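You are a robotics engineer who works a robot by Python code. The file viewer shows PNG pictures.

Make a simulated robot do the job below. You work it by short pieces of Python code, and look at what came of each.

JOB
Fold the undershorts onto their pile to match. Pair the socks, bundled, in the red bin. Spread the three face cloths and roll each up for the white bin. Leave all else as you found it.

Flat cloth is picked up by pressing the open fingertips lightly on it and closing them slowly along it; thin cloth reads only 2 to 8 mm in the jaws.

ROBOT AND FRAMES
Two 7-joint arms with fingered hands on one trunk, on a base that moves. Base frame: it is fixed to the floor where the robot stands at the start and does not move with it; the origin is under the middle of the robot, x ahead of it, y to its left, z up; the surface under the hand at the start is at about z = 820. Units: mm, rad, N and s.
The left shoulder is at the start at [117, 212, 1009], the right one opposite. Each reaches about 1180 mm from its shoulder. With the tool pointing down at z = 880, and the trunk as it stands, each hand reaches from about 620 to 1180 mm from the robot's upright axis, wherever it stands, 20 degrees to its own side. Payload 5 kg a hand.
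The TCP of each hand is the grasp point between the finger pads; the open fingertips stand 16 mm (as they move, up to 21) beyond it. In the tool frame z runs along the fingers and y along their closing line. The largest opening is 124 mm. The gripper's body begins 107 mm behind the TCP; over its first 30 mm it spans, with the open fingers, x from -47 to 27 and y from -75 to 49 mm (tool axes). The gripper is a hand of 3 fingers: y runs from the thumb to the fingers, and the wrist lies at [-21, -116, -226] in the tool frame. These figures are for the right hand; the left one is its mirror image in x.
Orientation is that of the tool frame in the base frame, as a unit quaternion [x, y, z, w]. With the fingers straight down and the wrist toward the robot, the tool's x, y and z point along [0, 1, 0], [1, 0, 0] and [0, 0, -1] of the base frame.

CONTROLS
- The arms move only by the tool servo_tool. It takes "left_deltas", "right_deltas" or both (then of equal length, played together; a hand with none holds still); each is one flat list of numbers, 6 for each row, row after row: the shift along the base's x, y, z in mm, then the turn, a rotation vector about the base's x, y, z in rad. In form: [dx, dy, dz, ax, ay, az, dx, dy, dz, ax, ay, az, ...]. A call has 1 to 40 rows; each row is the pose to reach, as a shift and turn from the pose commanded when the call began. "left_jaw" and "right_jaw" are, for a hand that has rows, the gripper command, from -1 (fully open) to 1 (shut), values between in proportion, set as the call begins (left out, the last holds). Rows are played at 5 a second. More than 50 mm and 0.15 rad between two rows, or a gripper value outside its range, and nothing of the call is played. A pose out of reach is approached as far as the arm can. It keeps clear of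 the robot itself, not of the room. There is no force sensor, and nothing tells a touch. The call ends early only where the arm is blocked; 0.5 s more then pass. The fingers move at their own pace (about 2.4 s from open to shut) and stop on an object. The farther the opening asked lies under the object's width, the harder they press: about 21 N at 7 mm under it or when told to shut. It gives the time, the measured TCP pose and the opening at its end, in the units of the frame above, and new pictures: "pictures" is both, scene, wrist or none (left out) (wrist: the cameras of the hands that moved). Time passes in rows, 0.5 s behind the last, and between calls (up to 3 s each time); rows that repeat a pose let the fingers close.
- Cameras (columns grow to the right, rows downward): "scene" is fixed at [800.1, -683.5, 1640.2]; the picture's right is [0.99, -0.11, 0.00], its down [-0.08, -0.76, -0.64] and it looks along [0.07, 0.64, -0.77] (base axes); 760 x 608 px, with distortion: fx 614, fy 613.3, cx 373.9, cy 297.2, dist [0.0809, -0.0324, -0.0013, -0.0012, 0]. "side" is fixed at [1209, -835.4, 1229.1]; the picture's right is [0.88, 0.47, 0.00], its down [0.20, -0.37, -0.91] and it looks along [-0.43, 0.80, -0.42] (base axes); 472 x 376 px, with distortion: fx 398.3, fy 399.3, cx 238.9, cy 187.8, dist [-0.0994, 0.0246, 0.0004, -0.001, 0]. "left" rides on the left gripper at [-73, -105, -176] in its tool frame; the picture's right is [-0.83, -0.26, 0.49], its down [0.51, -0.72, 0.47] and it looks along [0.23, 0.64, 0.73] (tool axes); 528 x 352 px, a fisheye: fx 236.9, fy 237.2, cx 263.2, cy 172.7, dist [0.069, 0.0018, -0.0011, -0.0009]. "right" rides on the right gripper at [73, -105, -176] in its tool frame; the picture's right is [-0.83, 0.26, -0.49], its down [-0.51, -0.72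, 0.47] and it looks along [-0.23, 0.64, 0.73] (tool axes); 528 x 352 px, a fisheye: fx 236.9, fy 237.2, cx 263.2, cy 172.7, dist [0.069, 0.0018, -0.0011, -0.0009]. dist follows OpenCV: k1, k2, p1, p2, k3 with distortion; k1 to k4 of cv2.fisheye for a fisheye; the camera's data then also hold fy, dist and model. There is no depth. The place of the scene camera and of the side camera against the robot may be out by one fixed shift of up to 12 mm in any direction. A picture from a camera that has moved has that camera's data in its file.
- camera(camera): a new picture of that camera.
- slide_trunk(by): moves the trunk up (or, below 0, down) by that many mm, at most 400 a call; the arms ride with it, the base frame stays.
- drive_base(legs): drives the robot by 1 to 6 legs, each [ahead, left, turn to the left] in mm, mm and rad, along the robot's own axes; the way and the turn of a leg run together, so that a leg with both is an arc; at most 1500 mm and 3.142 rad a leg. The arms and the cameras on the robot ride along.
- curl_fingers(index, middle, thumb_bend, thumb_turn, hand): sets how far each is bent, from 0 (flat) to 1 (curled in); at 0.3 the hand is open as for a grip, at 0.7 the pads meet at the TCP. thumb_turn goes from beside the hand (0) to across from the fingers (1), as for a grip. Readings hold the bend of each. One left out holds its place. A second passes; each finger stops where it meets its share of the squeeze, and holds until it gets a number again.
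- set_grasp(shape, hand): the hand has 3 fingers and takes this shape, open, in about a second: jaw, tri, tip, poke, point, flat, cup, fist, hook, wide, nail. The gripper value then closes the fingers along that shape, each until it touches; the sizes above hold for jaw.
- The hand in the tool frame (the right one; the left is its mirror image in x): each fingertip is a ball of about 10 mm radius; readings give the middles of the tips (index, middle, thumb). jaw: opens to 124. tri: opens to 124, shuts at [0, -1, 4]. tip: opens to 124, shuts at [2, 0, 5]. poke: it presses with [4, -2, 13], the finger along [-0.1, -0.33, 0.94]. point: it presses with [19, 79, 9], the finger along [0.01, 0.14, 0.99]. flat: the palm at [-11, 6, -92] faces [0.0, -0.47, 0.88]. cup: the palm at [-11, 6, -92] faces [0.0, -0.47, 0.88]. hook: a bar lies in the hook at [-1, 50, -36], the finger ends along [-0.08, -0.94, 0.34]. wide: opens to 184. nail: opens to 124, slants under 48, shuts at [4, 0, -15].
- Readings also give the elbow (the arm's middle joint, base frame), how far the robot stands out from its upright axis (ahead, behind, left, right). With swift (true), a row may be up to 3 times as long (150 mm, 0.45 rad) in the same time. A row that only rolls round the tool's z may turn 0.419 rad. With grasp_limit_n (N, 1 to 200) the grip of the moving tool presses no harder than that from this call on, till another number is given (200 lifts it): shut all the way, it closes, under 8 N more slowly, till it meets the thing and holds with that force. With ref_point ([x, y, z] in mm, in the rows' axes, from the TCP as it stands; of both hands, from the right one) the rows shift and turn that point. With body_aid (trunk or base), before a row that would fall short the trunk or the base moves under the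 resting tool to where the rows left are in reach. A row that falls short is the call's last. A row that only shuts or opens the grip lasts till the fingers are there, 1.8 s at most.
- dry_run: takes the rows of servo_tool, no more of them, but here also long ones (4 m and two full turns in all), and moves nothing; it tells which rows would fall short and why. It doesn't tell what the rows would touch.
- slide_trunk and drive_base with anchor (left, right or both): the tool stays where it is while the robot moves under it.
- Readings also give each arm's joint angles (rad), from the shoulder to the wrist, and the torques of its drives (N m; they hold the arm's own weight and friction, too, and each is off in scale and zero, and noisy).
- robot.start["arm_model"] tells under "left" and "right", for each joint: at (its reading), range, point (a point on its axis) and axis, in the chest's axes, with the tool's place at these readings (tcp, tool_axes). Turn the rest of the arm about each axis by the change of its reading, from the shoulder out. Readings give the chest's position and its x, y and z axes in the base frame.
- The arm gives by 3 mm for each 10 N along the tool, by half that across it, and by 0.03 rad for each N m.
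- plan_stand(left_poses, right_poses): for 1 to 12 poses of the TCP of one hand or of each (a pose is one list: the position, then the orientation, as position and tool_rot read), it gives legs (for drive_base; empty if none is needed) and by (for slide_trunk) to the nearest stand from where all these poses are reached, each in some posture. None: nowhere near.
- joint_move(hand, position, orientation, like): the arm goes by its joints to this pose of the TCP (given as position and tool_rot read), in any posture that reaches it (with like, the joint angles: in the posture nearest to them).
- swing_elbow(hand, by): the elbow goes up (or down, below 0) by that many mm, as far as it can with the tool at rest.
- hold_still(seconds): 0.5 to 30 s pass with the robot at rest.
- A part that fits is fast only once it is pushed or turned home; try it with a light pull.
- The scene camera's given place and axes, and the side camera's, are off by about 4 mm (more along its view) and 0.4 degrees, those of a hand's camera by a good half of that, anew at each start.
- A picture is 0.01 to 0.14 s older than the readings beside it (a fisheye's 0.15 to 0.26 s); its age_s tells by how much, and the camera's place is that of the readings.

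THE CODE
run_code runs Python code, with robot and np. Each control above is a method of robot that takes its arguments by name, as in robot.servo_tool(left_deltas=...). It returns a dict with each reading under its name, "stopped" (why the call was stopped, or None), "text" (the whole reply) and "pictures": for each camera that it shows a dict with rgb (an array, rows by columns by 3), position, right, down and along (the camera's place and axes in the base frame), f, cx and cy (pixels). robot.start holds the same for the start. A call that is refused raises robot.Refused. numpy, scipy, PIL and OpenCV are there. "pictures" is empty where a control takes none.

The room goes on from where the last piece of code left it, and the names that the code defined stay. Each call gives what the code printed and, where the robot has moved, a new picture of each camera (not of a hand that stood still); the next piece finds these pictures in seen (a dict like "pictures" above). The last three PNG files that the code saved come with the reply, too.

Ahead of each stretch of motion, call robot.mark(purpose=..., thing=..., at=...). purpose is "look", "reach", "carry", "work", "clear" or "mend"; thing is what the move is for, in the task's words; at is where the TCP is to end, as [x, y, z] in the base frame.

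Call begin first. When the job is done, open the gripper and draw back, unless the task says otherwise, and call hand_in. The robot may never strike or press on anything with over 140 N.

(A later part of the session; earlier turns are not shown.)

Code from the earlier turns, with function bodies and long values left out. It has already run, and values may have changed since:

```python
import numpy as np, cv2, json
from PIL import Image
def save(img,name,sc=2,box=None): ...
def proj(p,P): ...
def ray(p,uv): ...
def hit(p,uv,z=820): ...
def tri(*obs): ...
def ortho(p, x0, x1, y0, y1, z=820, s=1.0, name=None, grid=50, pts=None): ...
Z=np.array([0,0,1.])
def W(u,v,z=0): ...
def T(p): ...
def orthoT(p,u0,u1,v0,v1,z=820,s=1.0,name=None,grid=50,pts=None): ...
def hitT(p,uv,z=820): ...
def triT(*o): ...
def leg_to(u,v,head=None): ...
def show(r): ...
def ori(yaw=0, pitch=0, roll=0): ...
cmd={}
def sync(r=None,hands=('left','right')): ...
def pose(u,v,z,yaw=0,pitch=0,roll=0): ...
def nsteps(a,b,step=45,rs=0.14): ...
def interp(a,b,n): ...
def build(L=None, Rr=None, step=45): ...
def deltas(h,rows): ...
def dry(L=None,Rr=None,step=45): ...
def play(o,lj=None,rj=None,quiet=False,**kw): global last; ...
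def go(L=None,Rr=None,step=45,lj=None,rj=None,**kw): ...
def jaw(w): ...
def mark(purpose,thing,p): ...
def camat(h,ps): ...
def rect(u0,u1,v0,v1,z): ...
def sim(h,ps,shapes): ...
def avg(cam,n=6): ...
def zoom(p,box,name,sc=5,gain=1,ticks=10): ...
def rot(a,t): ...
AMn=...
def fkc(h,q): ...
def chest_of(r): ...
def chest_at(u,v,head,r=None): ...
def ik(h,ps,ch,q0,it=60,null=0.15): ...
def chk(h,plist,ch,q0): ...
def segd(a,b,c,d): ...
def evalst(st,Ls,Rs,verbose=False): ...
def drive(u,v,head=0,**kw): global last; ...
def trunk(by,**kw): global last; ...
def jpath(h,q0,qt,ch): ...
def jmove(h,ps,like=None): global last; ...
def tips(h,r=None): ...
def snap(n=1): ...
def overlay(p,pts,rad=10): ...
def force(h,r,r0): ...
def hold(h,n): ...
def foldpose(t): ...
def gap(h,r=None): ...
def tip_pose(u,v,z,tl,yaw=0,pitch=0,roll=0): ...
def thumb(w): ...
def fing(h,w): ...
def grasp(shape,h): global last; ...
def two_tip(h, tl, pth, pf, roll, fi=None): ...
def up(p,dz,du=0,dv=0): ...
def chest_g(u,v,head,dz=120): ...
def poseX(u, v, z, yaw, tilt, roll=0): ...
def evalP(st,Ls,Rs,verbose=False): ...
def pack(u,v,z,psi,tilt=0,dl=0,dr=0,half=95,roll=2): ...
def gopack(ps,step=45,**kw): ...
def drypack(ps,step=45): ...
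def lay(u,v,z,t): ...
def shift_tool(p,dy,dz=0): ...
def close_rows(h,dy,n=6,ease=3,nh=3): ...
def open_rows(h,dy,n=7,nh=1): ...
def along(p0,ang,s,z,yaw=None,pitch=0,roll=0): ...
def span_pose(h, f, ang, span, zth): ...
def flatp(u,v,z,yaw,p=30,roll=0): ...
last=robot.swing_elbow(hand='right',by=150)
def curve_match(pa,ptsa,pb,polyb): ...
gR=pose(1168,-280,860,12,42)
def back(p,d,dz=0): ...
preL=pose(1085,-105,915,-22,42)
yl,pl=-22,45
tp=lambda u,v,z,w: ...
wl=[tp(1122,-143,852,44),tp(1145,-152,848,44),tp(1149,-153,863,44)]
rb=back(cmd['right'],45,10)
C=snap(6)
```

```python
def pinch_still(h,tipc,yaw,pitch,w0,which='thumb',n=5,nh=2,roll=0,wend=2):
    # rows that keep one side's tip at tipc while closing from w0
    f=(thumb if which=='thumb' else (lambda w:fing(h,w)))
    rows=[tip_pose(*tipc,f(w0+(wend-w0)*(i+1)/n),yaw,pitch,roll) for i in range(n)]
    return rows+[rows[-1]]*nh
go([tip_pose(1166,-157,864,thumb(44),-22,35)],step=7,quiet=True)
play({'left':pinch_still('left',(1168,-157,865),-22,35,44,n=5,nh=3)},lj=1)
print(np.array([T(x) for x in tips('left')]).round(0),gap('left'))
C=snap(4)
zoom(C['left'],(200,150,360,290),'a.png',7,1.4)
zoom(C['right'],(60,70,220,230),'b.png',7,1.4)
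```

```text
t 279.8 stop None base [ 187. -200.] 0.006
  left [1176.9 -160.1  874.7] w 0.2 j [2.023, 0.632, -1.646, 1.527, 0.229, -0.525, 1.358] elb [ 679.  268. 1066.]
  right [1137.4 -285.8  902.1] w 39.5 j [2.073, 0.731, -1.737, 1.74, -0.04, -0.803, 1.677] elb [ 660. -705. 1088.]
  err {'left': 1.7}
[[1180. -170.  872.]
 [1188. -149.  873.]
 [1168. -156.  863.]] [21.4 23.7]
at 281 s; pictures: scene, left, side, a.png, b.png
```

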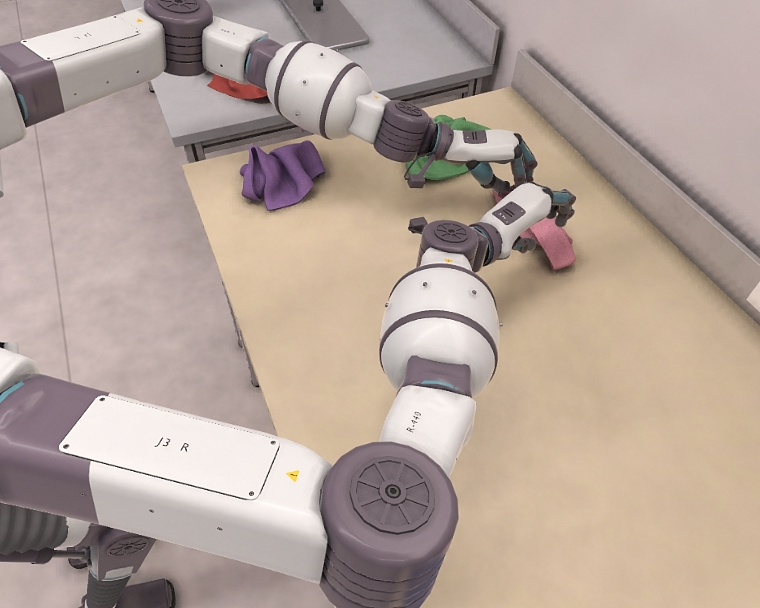

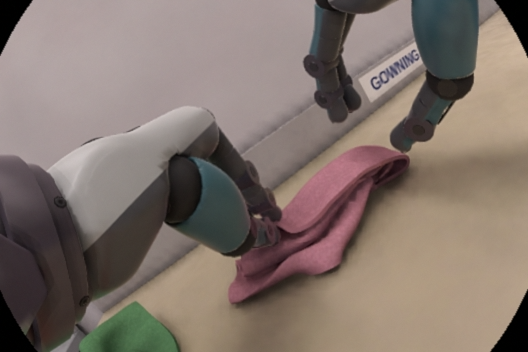

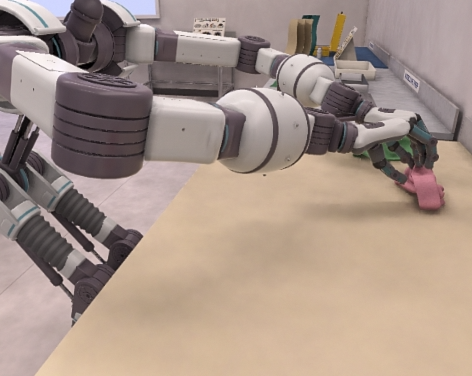

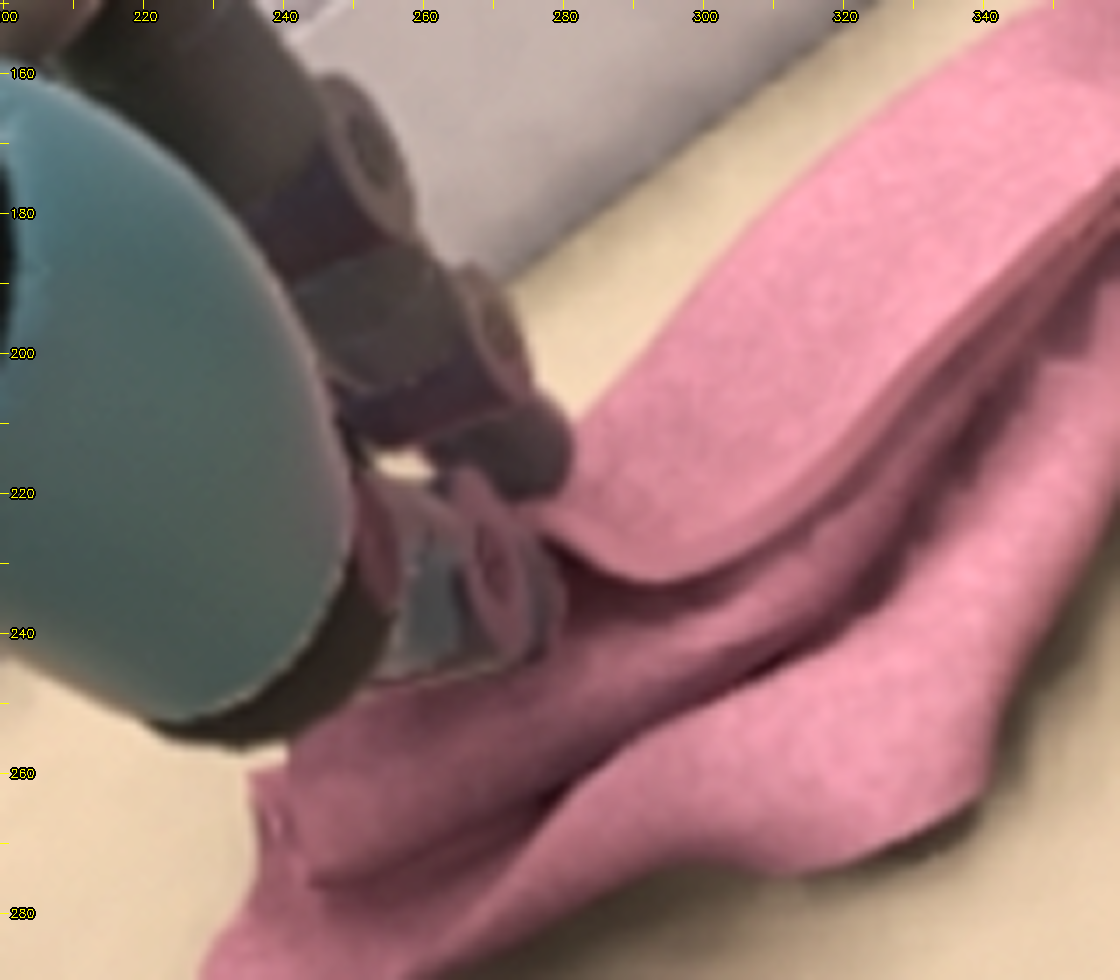

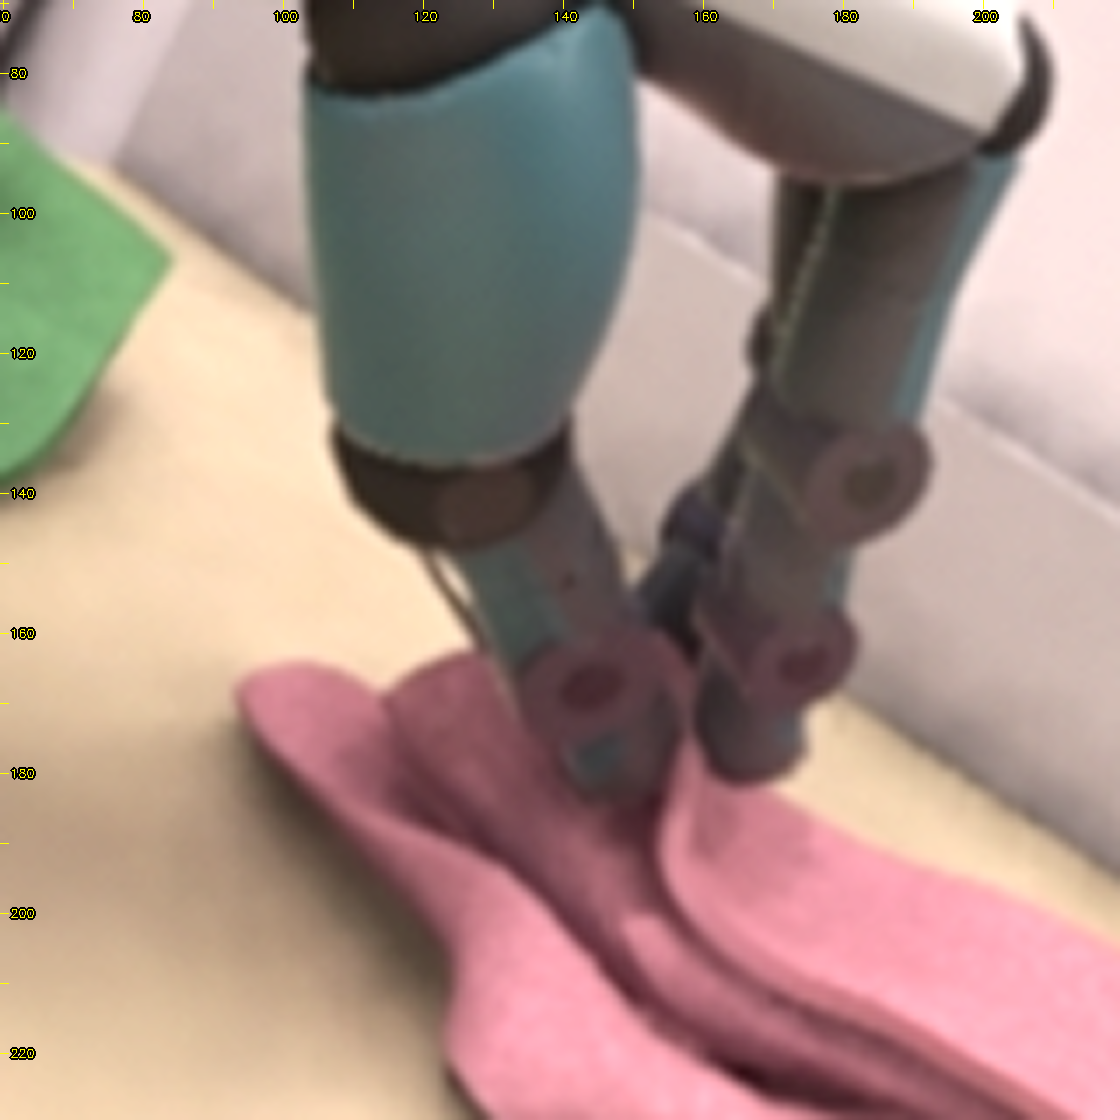

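```python
Lw=[pose(1165,-150,915,-22,35),pose(1110,-110,1010,-18,35),pose(1040,-70,1085,-15,35)]
Rw=[pose(1110,-305,915,12,42),pose(1060,-350,935,14,42),pose(1010,-380,945,15,42)]
mark('work','pink face cloth',Lw[-1])
go(Lw,Rw,step=[12,22,25])
print(gap('left'))
C=snap(4)
zoom(C['scene'],(400,60,620,290),'a.png',4,1.2)
zoom(C['right'],(0,0,330,260),'b.png',3,1.3)
zoom(C['side'],(300,30,472,230),'c.png',5,1.2)
```

```text
t 284.4 stop None base [ 187. -200.] 0.006
  left [1040.2  -70.8 1085.4] w 0.2 j [2.356, 0.941, -1.651, 2.007, 0.572, -0.855, 1.255] elb [ 579.  376. 1189.]
  right [1008.4 -380.1  945.1] w 39.5 j [2.121, 1.079, -1.749, 2.107, -0.038, -0.77, 1.627] elb [ 533. -818. 1114.]
  err {'left': 0.9, 'right': 1.7}
[18.2 22.4]
at 286 s; pictures: scene, right, left, side, a.png, b.png, c.png
```

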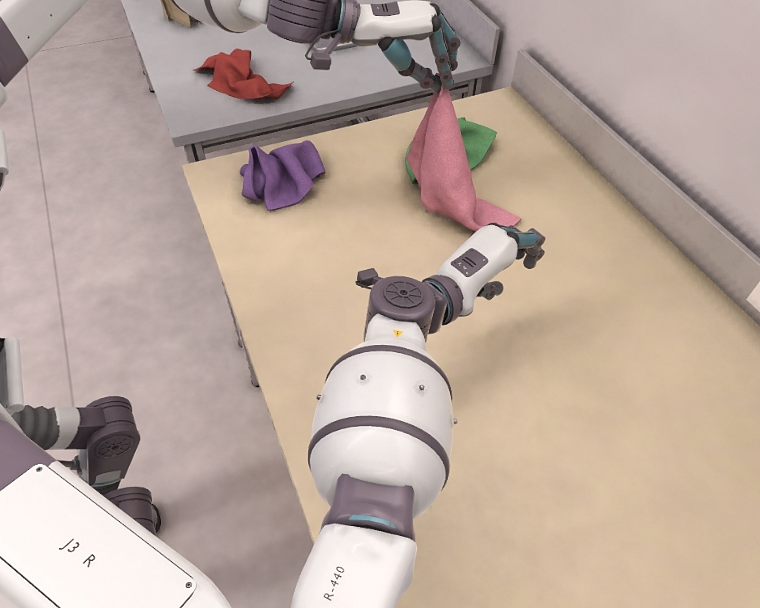

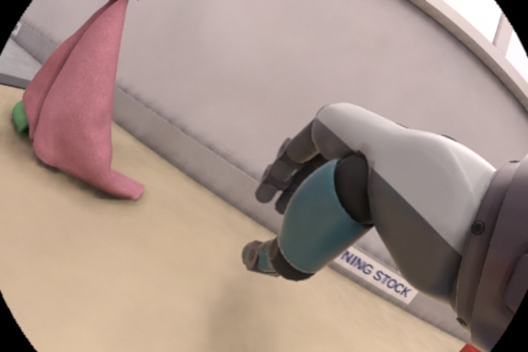

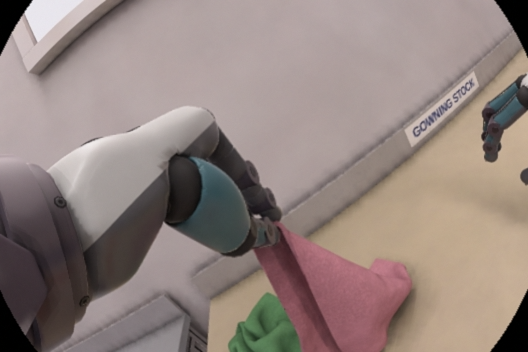

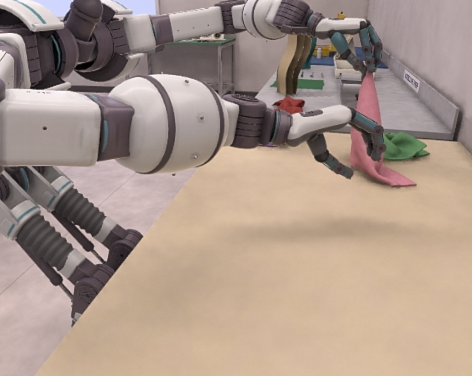

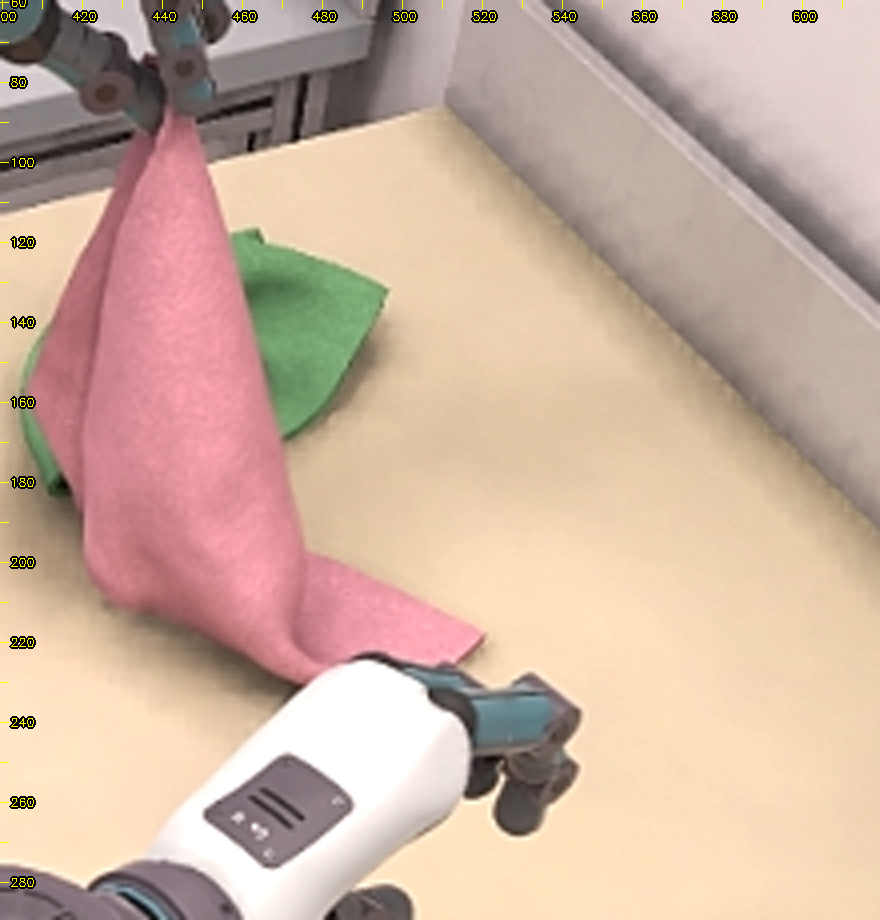

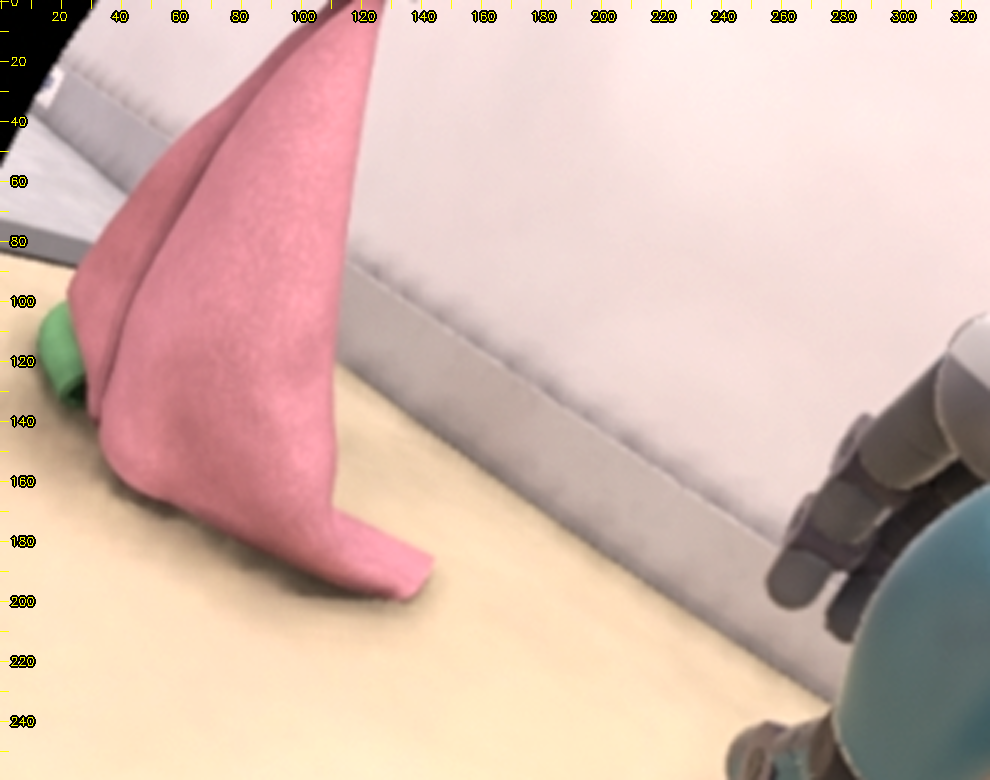

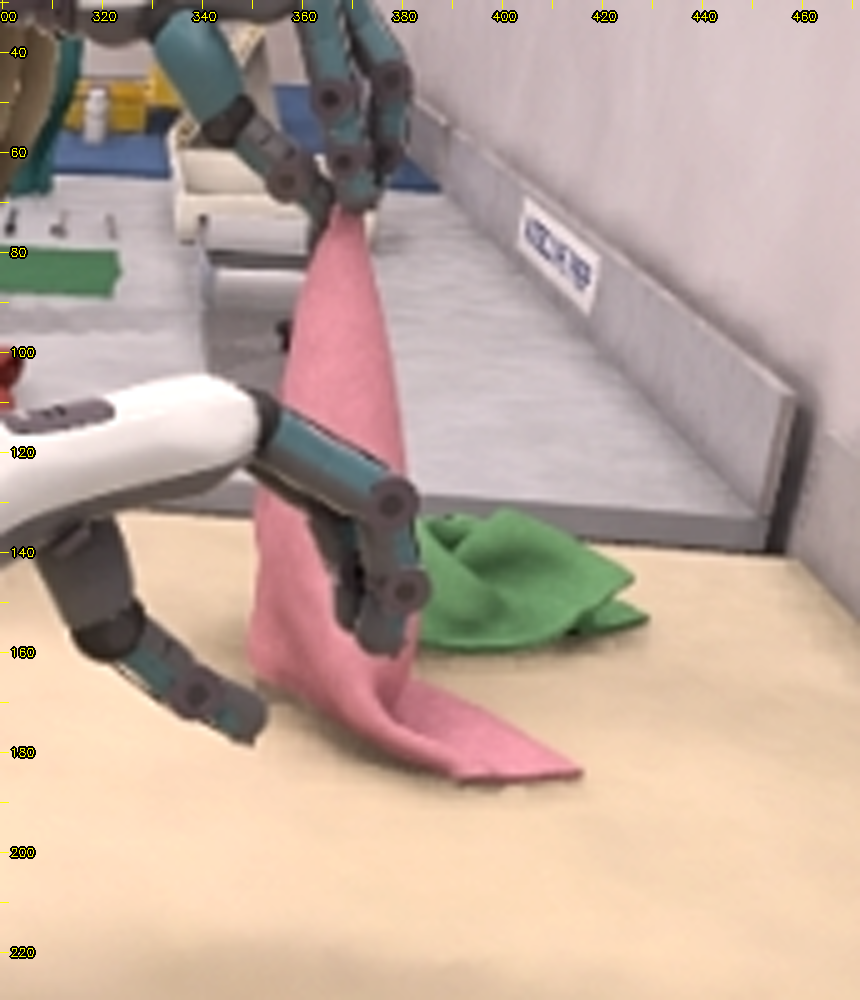

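```python
go([pose(1010,-80,1150,-15,30),pose(990,-85,1180,-15,28)],[pose(985,-385,940,15,42),pose(965,-385,935,18,42)],step=[16,12])
print(gap('left'))
C=snap(4)
zoom(C['scene'],(360,20,560,270),'a.png',4,1.2)
zoom(C['right'],(0,0,330,260),'b.png',3,1.3)
zoom(C['side'],(280,10,440,220),'c.png',5,1.2)
```

```text
t 291.0 stop None base [ 187. -200.] 0.006
  left [ 990.2  -86.2 1179.4] w 0.2 j [2.574, 0.909, -1.63, 2.014, 0.967, -1.007, 1.089] elb [ 574.  366. 1255.]
  right [ 965.1 -384.2  933.5] w 39.5 j [2.11, 1.161, -1.763, 2.199, -0.082, -0.733, 1.634] elb [ 506. -839. 1110.]
  err {'left': 1.3, 'right': 1.7}
[18.2 22.4]
at 292 s; pictures: scene, right, left, side, a.png, b.png, c.png
```

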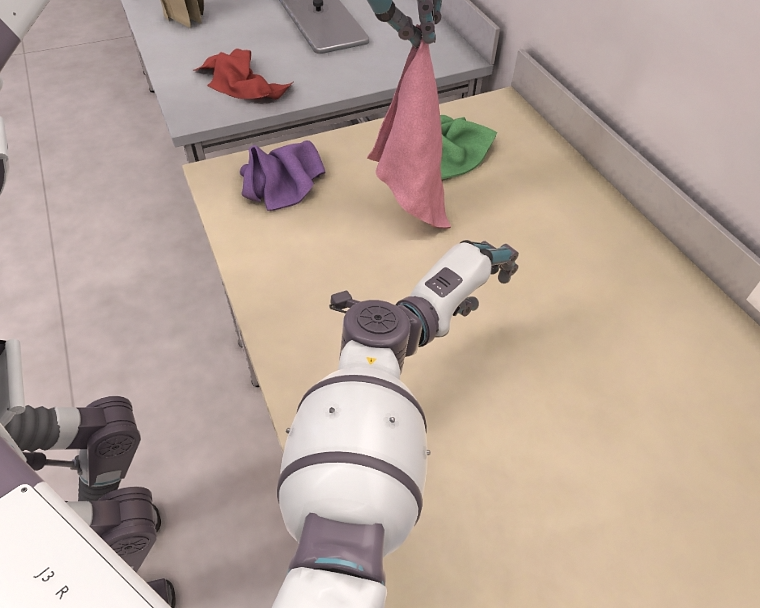

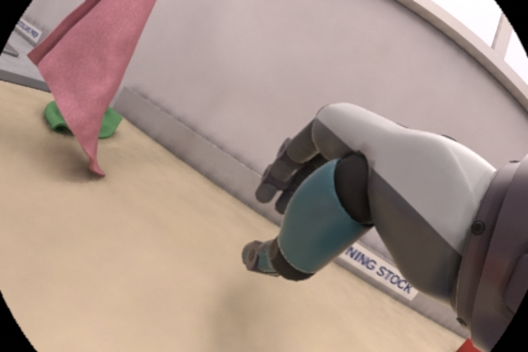

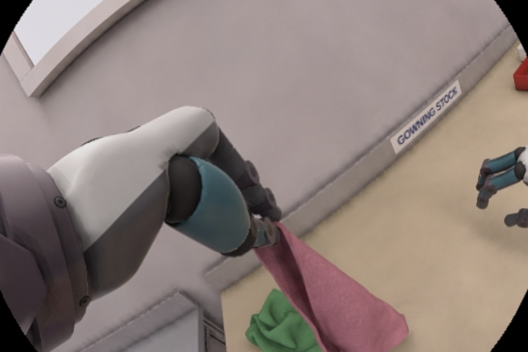

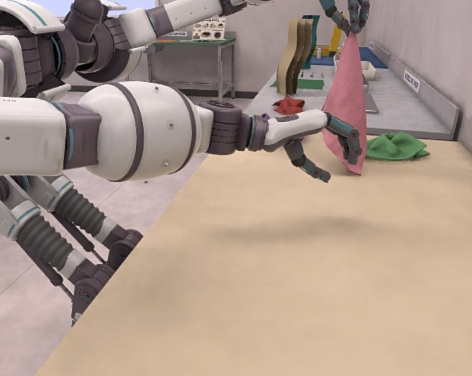

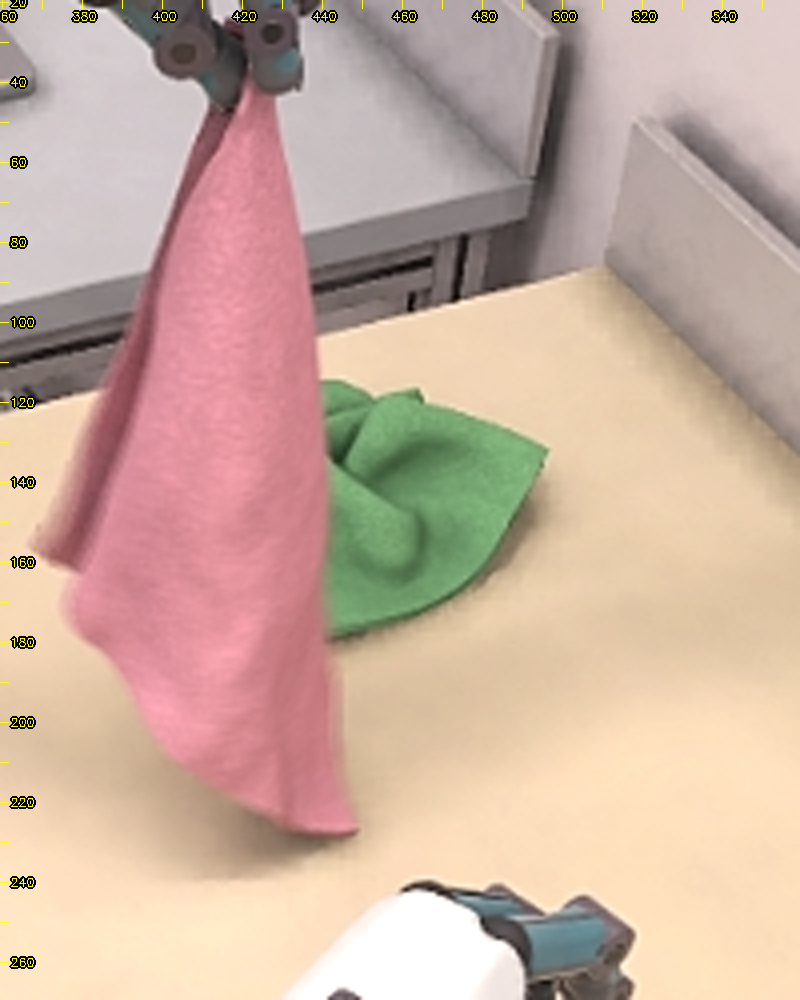

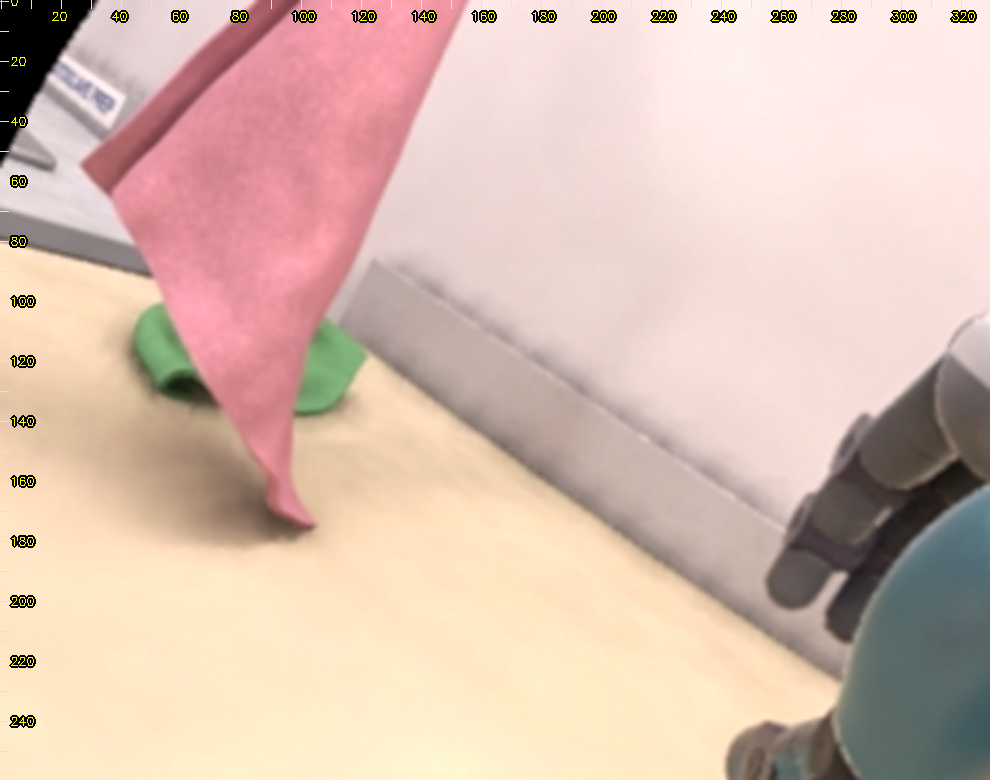

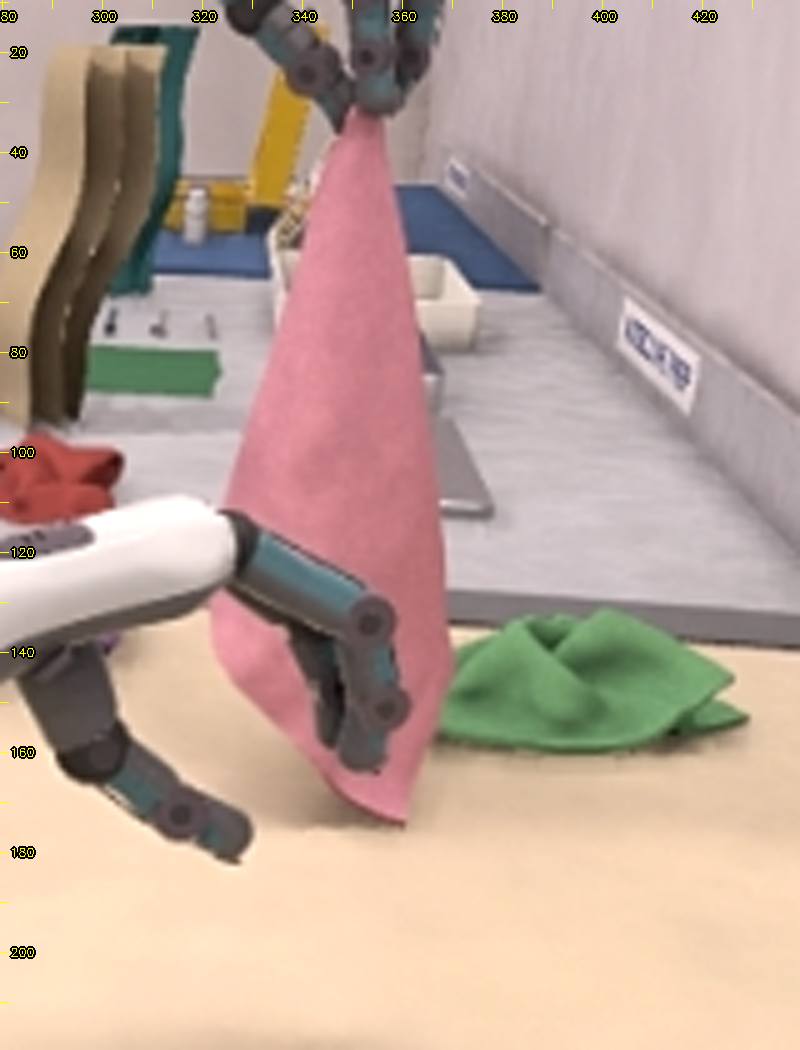

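```python
C=snap(3)
zoom(C['scene'],(350,90,470,240),'a.png',7,1.2)
zoom(C['right'],(0,0,130,190),'b.png',6,1.3)
a=zoom(C['side'],(300,80,390,185),None,8,1.2); b=zoom(C['left'],(240,210,420,352),None,5,1.3)
im=np.zeros((840,720+900,3),np.uint8); im[:,:720]=a; im[:710,720:]=b; Image.fromarray(im).save('c.png')
```

```text
at 296 s; pictures: a.png, b.png, c.png
```

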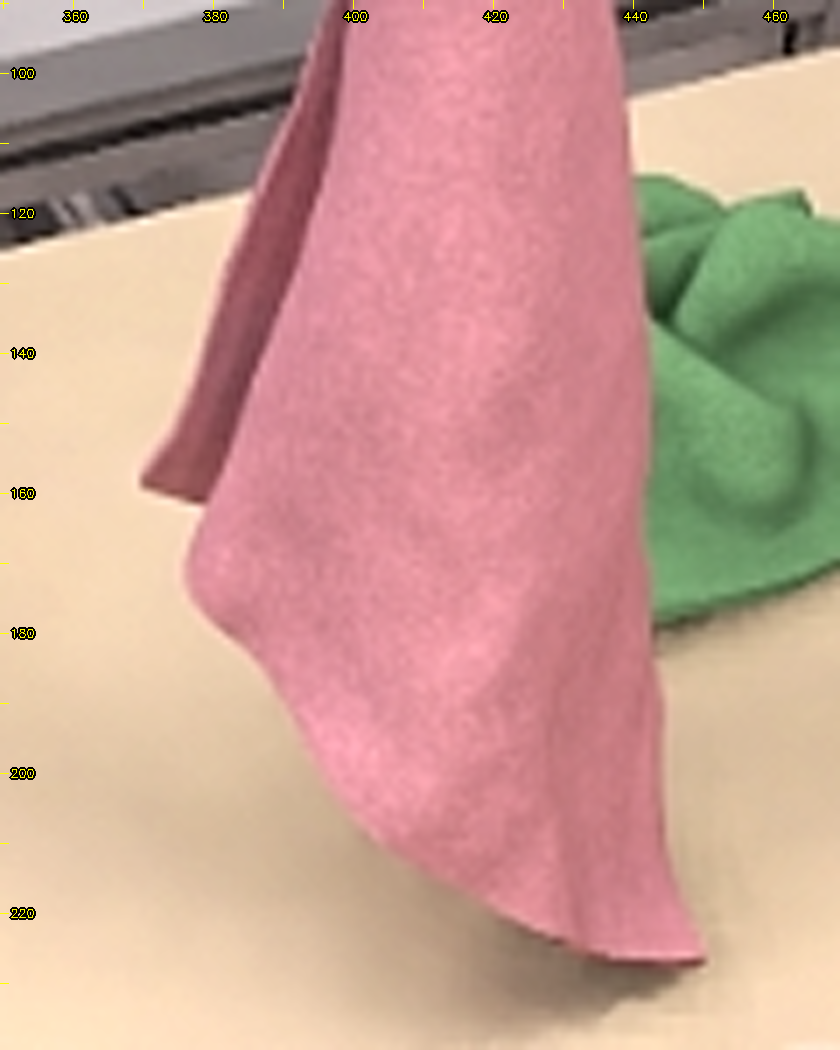

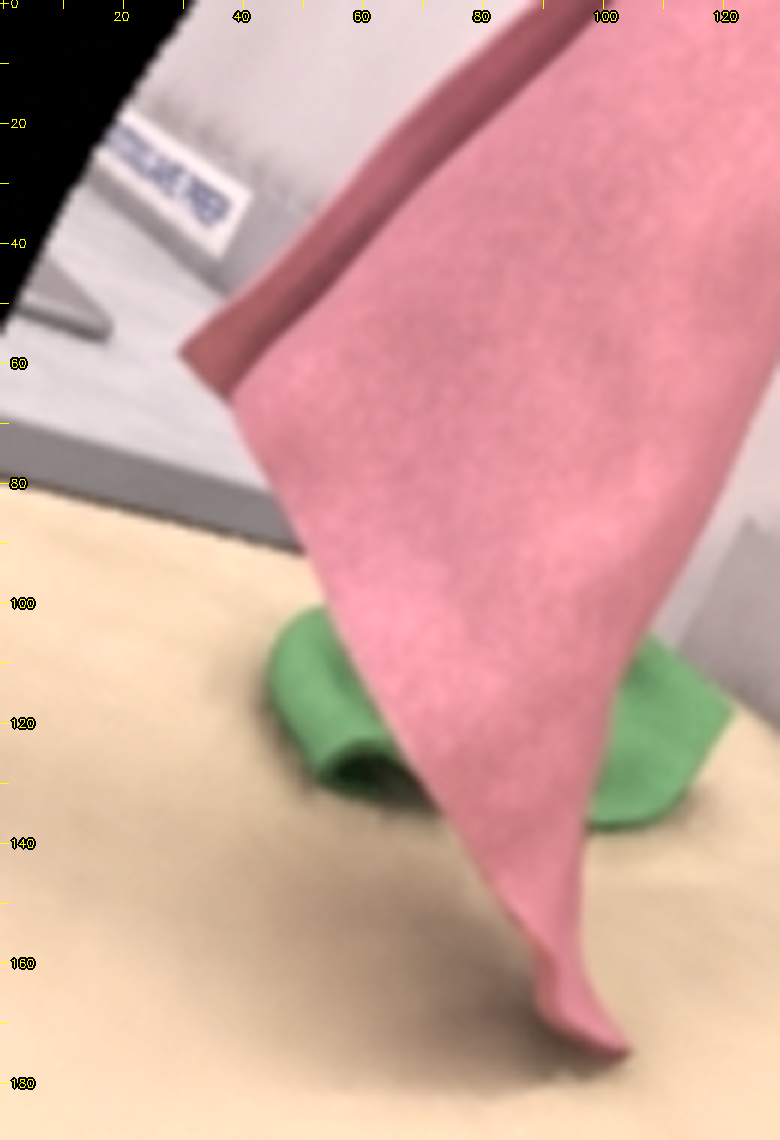

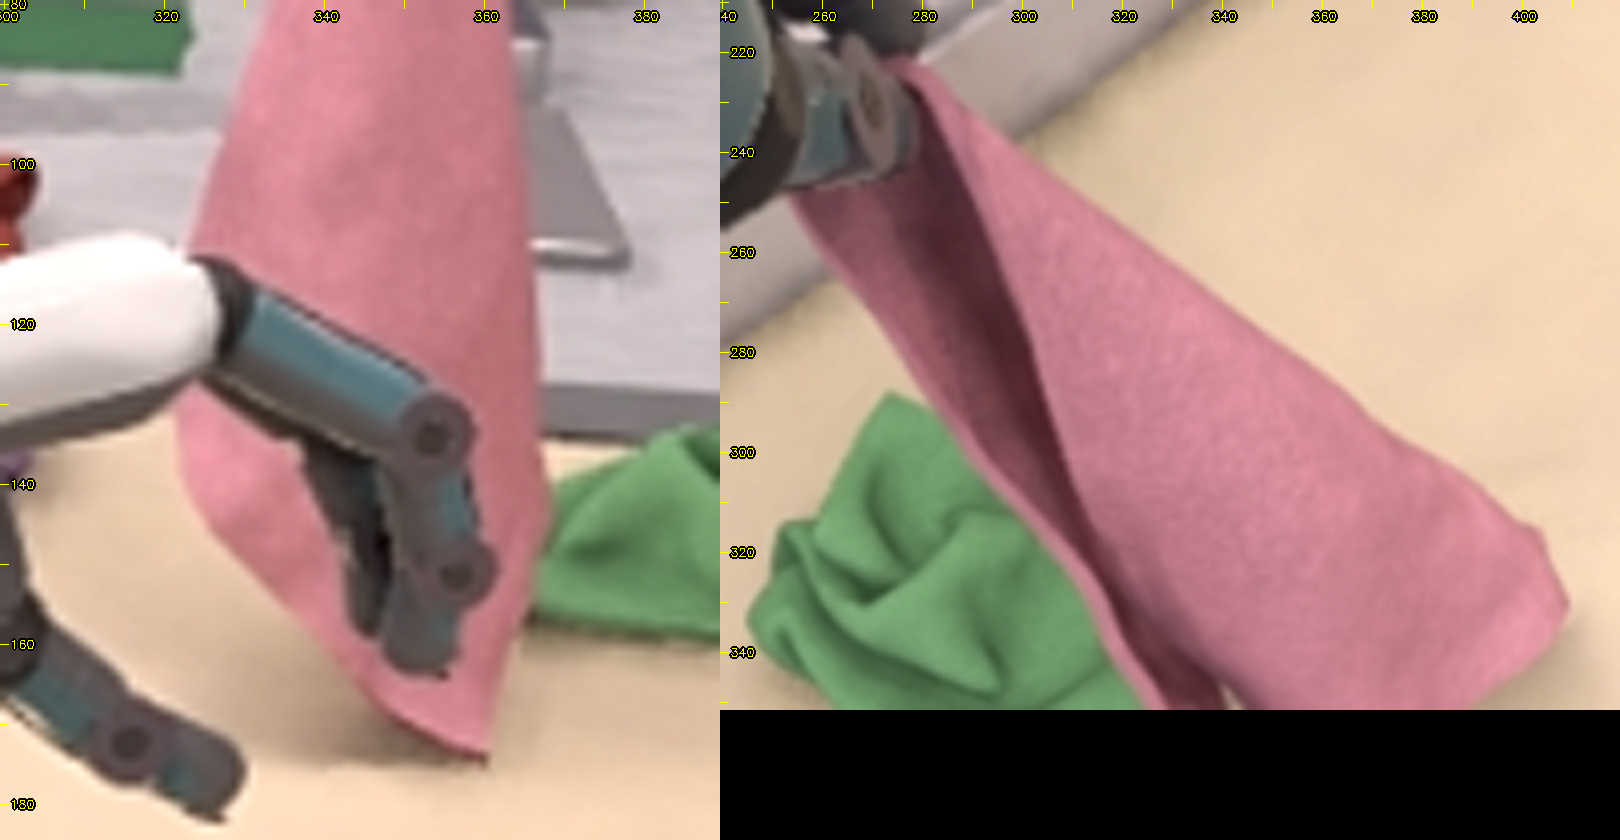

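```python
print('B',triT((C['scene'],(369.5,158.5)),(C['right'],(29.5,58))))
print('A',triT((C['scene'],(376.5,174)),(C['right'],(38,66))))
print('A2',triT((C['scene'],(376.5,174)),(C['side'],(322,138))))
print('A3',triT((C['scene'],(387,185)),(C['side'],(326,146))))
print('low',triT((C['scene'],(450,227)),(C['right'],(105,175)),(C['side'],(360,174))))
rp=[(100,0),(85,15),(70,30),(55,47),(38,66),(45,80),(52,95),(60,112),(70,130),(82,150)]
_=curve_match(C['scene'],[(398,100),(393,122),(387,140),(380,160),(376,170),(380,178),(387,185),(398,203),(410,213)],C['right'],rp)
print('back edge')
_=curve_match(C['scene'],[(390,105),(382,128),(377,145)],C['right'],[(90,0),(76,11),(62,24),(47,42),(29.5,58)])
print('fold side',[ (a,hitT(C['side'],a,z)) for a,z in []])
print(proj(C['left'],W(930,-70,920)),proj(C['side'],W(930,-70,920)))
```

```text
B (array([926.8, -26.1, 933.1]), [2.4, 2.4])
A (array([918.8, -75.1, 936.2]), [1.3, 1.3])
A2 (array([940.3, -10.5, 875.9]), [6.5, 6.5])
A3 (array([953.7, -30.5, 859.4]), [6.9, 6.9])
low (array([1039.6, -151.8,  827. ]), [2.7, 2.1, 1.0])
(398, 100) [1010.   42.  994.] 0.0
(393, 122) [975. -15. 991.] 0.0
(387, 140) [968.  -7. 950.] 0.0
(380, 160) [945. -29. 927.] 1.2
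(376, 170) [924. -63. 934.] 4.8
(380, 178) [ 897. -137.  981.] 0.0
(387, 185) [929. -96. 924.] 0.2
(398, 203) [ 935. -131.  908.] 0.2
(410, 213) [ 954. -145.  889.] 0.0
back edge
(390, 105) [ 974.   -3. 1018.] 0.2
(382, 128) [967.  16. 961.] 0.0
(377, 145) [946. -10. 947.] 0.2
fold side []
[369.12 368.49] [321.2  127.52]
at 296 s; pictures: none, as the robot has not moved
```

```python
fe=[(290,243),(297,264),(303,284),(308,303),(316,320),(330,337),(345,352)]
be=[(255,252),(270,272),(285,293),(300,311),(314,329),(322,345),(328,352)]
print('front'); _=curve_match(C['left'],fe,C['scene'],[(420,45),(408,75),(398,100),(393,122),(387,140),(380,160),(376,170)])
print('front R'); _=curve_match(C['left'],fe[2:],C['right'],[(120,-18),(100,0),(85,15),(70,30),(55,47),(38,66)])
print('back'); _=curve_match(C['left'],be,C['scene'],[(412,47),(400,80),(390,105),(382,128),(377,145),(369.5,158.5)])
print('fold'); _=curve_match(C['left'],[(330,257),(365,287),(390,307)],C['scene'],[(428,45),(436,90),(441,130),(443,170),(445,200)])
```

```text
front
(290, 243) [ 972.  -95. 1156.] 0.2
(297, 264) [ 968.  -88. 1133.] 0.6
(303, 284) [ 965.  -80. 1110.] 0.2
(308, 303) [ 962.  -71. 1086.] 0.2
(316, 320) [ 958.  -64. 1058.] 0.2
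(330, 337) [ 951.  -62. 1023.] 0.2
(345, 352) [940. -64. 990.] 0.0
front R
(303, 284) [ 977.  -70. 1084.] 22.8
(308, 303) [ 968.  -69. 1077.] 2.4
(316, 320) [ 963.  -63. 1051.] 0.0
(330, 337) [ 955.  -61. 1017.] 0.0
(345, 352) [943. -63. 983.] 0.0
back
(255, 252) [ 983.  -64. 1157.] 8.8
(270, 272) [ 977.  -62. 1138.] 0.0
(285, 293) [ 968.  -60. 1111.] 0.2
(300, 311) [ 959.  -60. 1086.] 0.2
(314, 329) [ 949.  -58. 1060.] 0.2
(322, 345) [ 944.  -52. 1031.] 0.4
(328, 352) [ 939.  -51. 1017.] 0.2
fold
(330, 257) [1007. -118. 1076.] 0.8
(365, 287) [1017. -134.  968.] 0.8
(390, 307) [1011. -150.  898.] 18.8
at 296 s; pictures: none, as the robot has not moved
```

```python
ch=chest_of(last)
ql=np.array(last['left_joint angles']); qr=np.array(last['right_joint angles'])
chk('left',[(1000,-110,1240,5,28,0),(1010,-130,1290,20,28,0),(1010,-130,1290,30,28,0)],ch,ql)
chk('right',[(930,-330,980,-10,30,30),(880,-250,1030,-55,10,55),(860,-160,1060,-90,0,75),(935,-150,1045,-90,0,78),(935,-150,1045,-105,0,78),(960,-300,1200,-40,0,60),(980,-380,1200,0,10,40)],ch,qr)
r=dry([pose(1010,-130,1290,22,28)],[pose(860,-170,1060,-90,0,75)])
```

```text
left (1000, -110, 1240, 5, 28, 0) e 0.0 [ 2.37  0.67 -1.24  1.93  0.78 -1.59  1.18] elb [ 662.  283. 1219.] wr [ 791. -107. 1385.]
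   left (1010, -130, 1290, 20, 28, 0) e 0.0 [ 2.56  0.52 -1.4   1.76  0.82 -1.78  1.36] elb [ 674.  219. 1299.] wr [ 807. -181. 1435.]
   left (1010, -130, 1290, 30, 28, 0) e 0.0 [ 2.65  0.46 -1.53  1.7   0.88 -1.87  1.5 ] elb [ 670.  190. 1338.] wr [ 819. -216. 1435.]
   right (930, -330, 980, -10, 30, 30) e 0.0 [ 1.74  1.08 -1.2   2.3   0.29 -1.01  1.69] elb [ 518. -819. 1034.] wr [ 718. -426. 1082.]
   right (880, -250, 1030, -55, 10, 55) e 0.0 [ 1.11  0.07 -0.5   2.41 -0.44 -1.81  1.46] elb [ 541. -430.  726.] wr [ 642. -254. 1120.]
   right (860, -160, 1060, -90, 0, 75) e 0.0 [ 1.05 -0.28 -0.77  2.12 -1.32 -1.81  1.95] elb [ 500. -255.  733.] wr [ 637.  -44. 1098.]
   right (935, -150, 1045, -90, 0, 78) e 0.0 [ 1.13 -0.23 -0.73  1.95 -1.21 -1.75  2.12] elb [ 537. -280.  746.] wr [ 710.  -34. 1071.]
   right (935, -150, 1045, -105, 0, 78) e 0.0 [ 1.18 -0.33 -0.71  1.76 -1.43 -1.89  2.2 ] elb [ 548. -238.  771.] wr [ 748.   20. 1071.]
   right (960, -300, 1200, -40, 0, 60) e 0.0 [ 1.7   0.62 -0.55  2.18  0.6  -1.65  1.96] elb [ 650. -677.  975.] wr [ 739. -383. 1294.]
   right (980, -380, 1200, 0, 10, 40) e 0.0 [ 1.9   0.94 -0.74  1.85  1.38 -1.17  1.01] elb [ 577. -786. 1075.] wr [ 838. -541. 1336.]
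every row is in reach
left fingertips at the last pose, as now bent (base frame): [[1017.0, 158.0, 1287.0], [1001.0, 179.0, 1287.0], [999.0, 158.0, 1279.0]]
right fingertips at the last pose, as now bent (base frame): [[887.0, 56.0, 1066.0], [881.0, 54.0, 1043.0], [868.0, 112.0, 1058.0]]
at 299 s; pictures: scene, side
```

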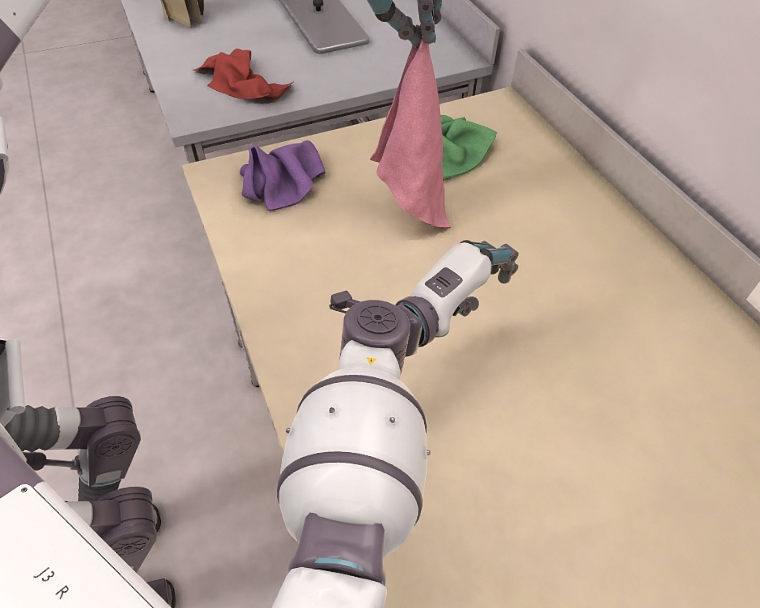

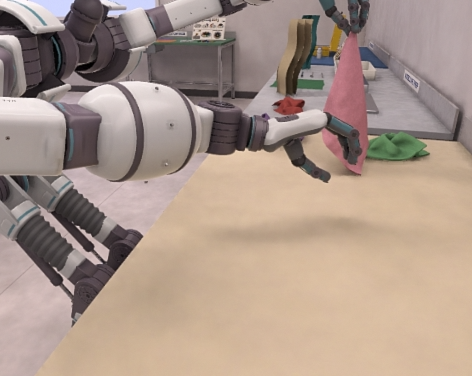

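```python
def clear_arm(pts):
    # min clearance of upper arm / forearm to table slab (u>607,z<822)
    s,e,w=T(pts[1]),T(pts[3]),T(pts[5]); m=1e9
    for a,b,rs in((s,e,[55,55,55,60,70]),(e,w,[70,55,78,70,55])):
        for t,rr in zip(np.linspace(0,1,5),rs):
            p=a+(b-a)*t; d=np.hypot(max(0,607-p[0]),max(0,p[2]-822)); m=min(m,d-rr)
    return m
def lim(h,q):
    rg=AMn[h]['rng']; return float(np.min(np.minimum(q-rg[:,0],rg[:,1]-q)))
for st in [(187,-200,0),(60,-200,0),(60,-100,0)]:
  ch=chest_g(*st)
  for Ou,Ov in [(st[0]+830,-150),(st[0]+830,-250)]:
    for yl in (20,35):
        q,e,pts=ik('left',pose(Ou,Ov,1270,yl,28),ch,ql); s=f'{st} O {Ou,Ov} yl {yl} e {e:.0f} lim {lim("left",q):.2f} |'
        az=np.radians(162+15+yl); A=(Ou+68*np.cos(az),Ov+68*np.sin(az))
        for yr,rl in[(yl-105,70),(yl-95,55)]:
            q=qr
            for t in (0.33,0.66,1): q,e,pts=ik('right',pose(A[0],A[1],1030,yr*t,0,rl*t),ch,q)
            s+=f' yr {yr} e {e:.0f} lim {lim("right",q):.2f} elb {T(pts[3]).round(0)} clr {clear_arm(pts):.0f};'
        print(s)
```

```text
(187, -200, 0) O (1017, -150) yl 20 e 0 lim 0.23 | yr -85 e 0 lim 0.20 elb [ 543. -293.  747.] clr -33; yr -75 e 42 lim 0.00 elb [ 739. -552. 1143.] clr 242;
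(187, -200, 0) O (1017, -150) yl 35 e 0 lim 0.11 | yr -70 e 0 lim 0.34 elb [ 546. -361.  734.] clr -36; yr -60 e 0 lim 0.05 elb [ 687. -572.  933.] clr 41;
(187, -200, 0) O (1017, -250) yl 20 e 0 lim 0.22 | yr -85 e 0 lim 0.29 elb [ 528. -340.  726.] clr -25; yr -75 e 41 lim 0.00 elb [ 695. -643. 1063.] clr 171;
(187, -200, 0) O (1017, -250) yl 35 e 0 lim 0.11 | yr -70 e 0 lim 0.27 elb [ 531. -425.  722.] clr -25; yr -60 e 0 lim 0.17 elb [ 640. -674.  952.] clr 60;
(60, -200, 0) O (890, -150) yl 20 e 0 lim 0.23 | yr -85 e 0 lim 0.20 elb [ 416. -293.  747.] clr 61; yr -75 e 42 lim 0.00 elb [ 612. -552. 1143.] clr 242;
(60, -200, 0) O (890, -150) yl 35 e 0 lim 0.11 | yr -70 e 0 lim 0.34 elb [ 419. -361.  734.] clr 59; yr -60 e 0 lim 0.05 elb [ 560. -572.  933.] clr 51;
(60, -200, 0) O (890, -250) yl 20 e 0 lim 0.22 | yr -85 e 0 lim 0.29 elb [ 401. -340.  726.] clr 59; yr -75 e 41 lim 0.00 elb [ 568. -643. 1063.] clr 174;
(60, -200, 0) O (890, -250) yl 35 e 0 lim 0.11 | yr -70 e 0 lim 0.27 elb [ 404. -425.  722.] clr 61; yr -60 e 0 lim 0.17 elb [ 513. -674.  952.] clr 91;
(60, -100, 0) O (890, -150) yl 20 e 0 lim 0.22 | yr -85 e 0 lim 0.29 elb [ 401. -240.  726.] clr 59; yr -75 e 41 lim 0.00 elb [ 568. -543. 1063.] clr 174;
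(60, -100, 0) O (890, -150) yl 35 e 0 lim 0.11 | yr -70 e 0 lim 0.27 elb [ 404. -325.  722.] clr 61; yr -60 e 0 lim 0.17 elb [ 513. -574.  952.] clr 91;
(60, -100, 0) O (890, -250) yl 20 e 0 lim 0.21 | yr -85 e 0 lim 0.27 elb [ 389. -290.  713.] clr 60; yr -75 e 2 lim 0.00 elb [ 499. -606.  975.] clr 117;
(60, -100, 0) O (890, -250) yl 35 e 0 lim 0.11 | yr -70 e 0 lim 0.21 elb [ 393. -439.  735.] clr 69; yr -60 e 0 lim 0.24 elb [ 442. -658.  968.] clr 150;
at 299 s; pictures: none, as the robot has not moved
```

```python
ch=chest_of(last)
for O in [(1000,-60,1230),(1000,-120,1230)]:
  for yl,pl,rl in [(45,25,-15),(55,20,-25),(65,15,-35),(75,15,-40),(85,10,-45)]:
    q=ql
    for t in (0.33,0.66,1): q,e,pts=ik('left',pose(*O,-15+(yl+15)*t,28+(pl-28)*t,rl*t),ch,q)
    s=f'{O} L {yl,pl,rl} e {e:.0f} lim {lim("left",q):.2f} elb {T(pts[3]).round(0)} clr {clear_arm(pts):.0f}|'
    az=np.radians(162+15+yl); A=(O[0]+68*np.cos(az),O[1]+68*np.sin(az)); yr=yl-105; q=qr
    for t in (0.33,0.66,1): q,e,pts=ik('right',pose(A[0],A[1],O[2]-240,yr*t,0,55*t),ch,q)
    s+=f' yr {yr} e {e:.0f} lim {lim("right",q):.2f} elb {T(pts[3]).round(0)} clr {clear_arm(pts):.0f};'
    print(s)
```

```text
(1000, -60, 1230) L (45, 25, -15) e 0 lim 0.14 elb [ 650.  265. 1292.] clr 359| yr -60 e 0 lim 0.07 elb [ 638. -427.  810.] clr -70;
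(1000, -60, 1230) L (55, 20, -25) e 0 lim 0.13 elb [ 647.  268. 1292.] clr 359| yr -50 e 0 lim 0.21 elb [ 659. -509.  851.] clr -41;
(1000, -60, 1230) L (65, 15, -35) e 0 lim 0.10 elb [ 648.  269. 1289.] clr 357| yr -40 e 0 lim 0.41 elb [ 659. -567.  878.] clr -14;
(1000, -60, 1230) L (75, 15, -40) e 0 lim 0.03 elb [ 653.  248. 1310.] clr 366| yr -30 e 0 lim 0.44 elb [ 651. -608.  896.] clr 4;
(1000, -60, 1230) L (85, 10, -45) e 2 lim 0.00 elb [ 651.  228. 1335.] clr 373| yr -20 e 0 lim 0.50 elb [ 646. -638.  916.] clr 24;
(1000, -120, 1230) L (45, 25, -15) e 0 lim 0.13 elb [ 667.  215. 1319.] clr 368| yr -60 e 0 lim 0.08 elb [ 639. -498.  823.] clr -69;
(1000, -120, 1230) L (55, 20, -25) e 0 lim 0.12 elb [ 665.  219. 1319.] clr 368| yr -50 e 0 lim 0.25 elb [ 646. -575.  865.] clr -27;
(1000, -120, 1230) L (65, 15, -35) e 0 lim 0.09 elb [ 666.  219. 1316.] clr 367| yr -40 e 0 lim 0.36 elb [ 636. -626.  888.] clr -4;
(1000, -120, 1230) L (75, 15, -40) e 0 lim 0.02 elb [ 668.  195. 1337.] clr 372| yr -30 e 0 lim 0.40 elb [ 624. -663.  906.] clr 14;
(1000, -120, 1230) L (85, 10, -45) e 1 lim 0.00 elb [ 665.  174. 1358.] clr 376| yr -20 e 0 lim 0.47 elb [ 617. -690.  929.] clr 37;
at 299 s; pictures: none, as the robot has not moved
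```

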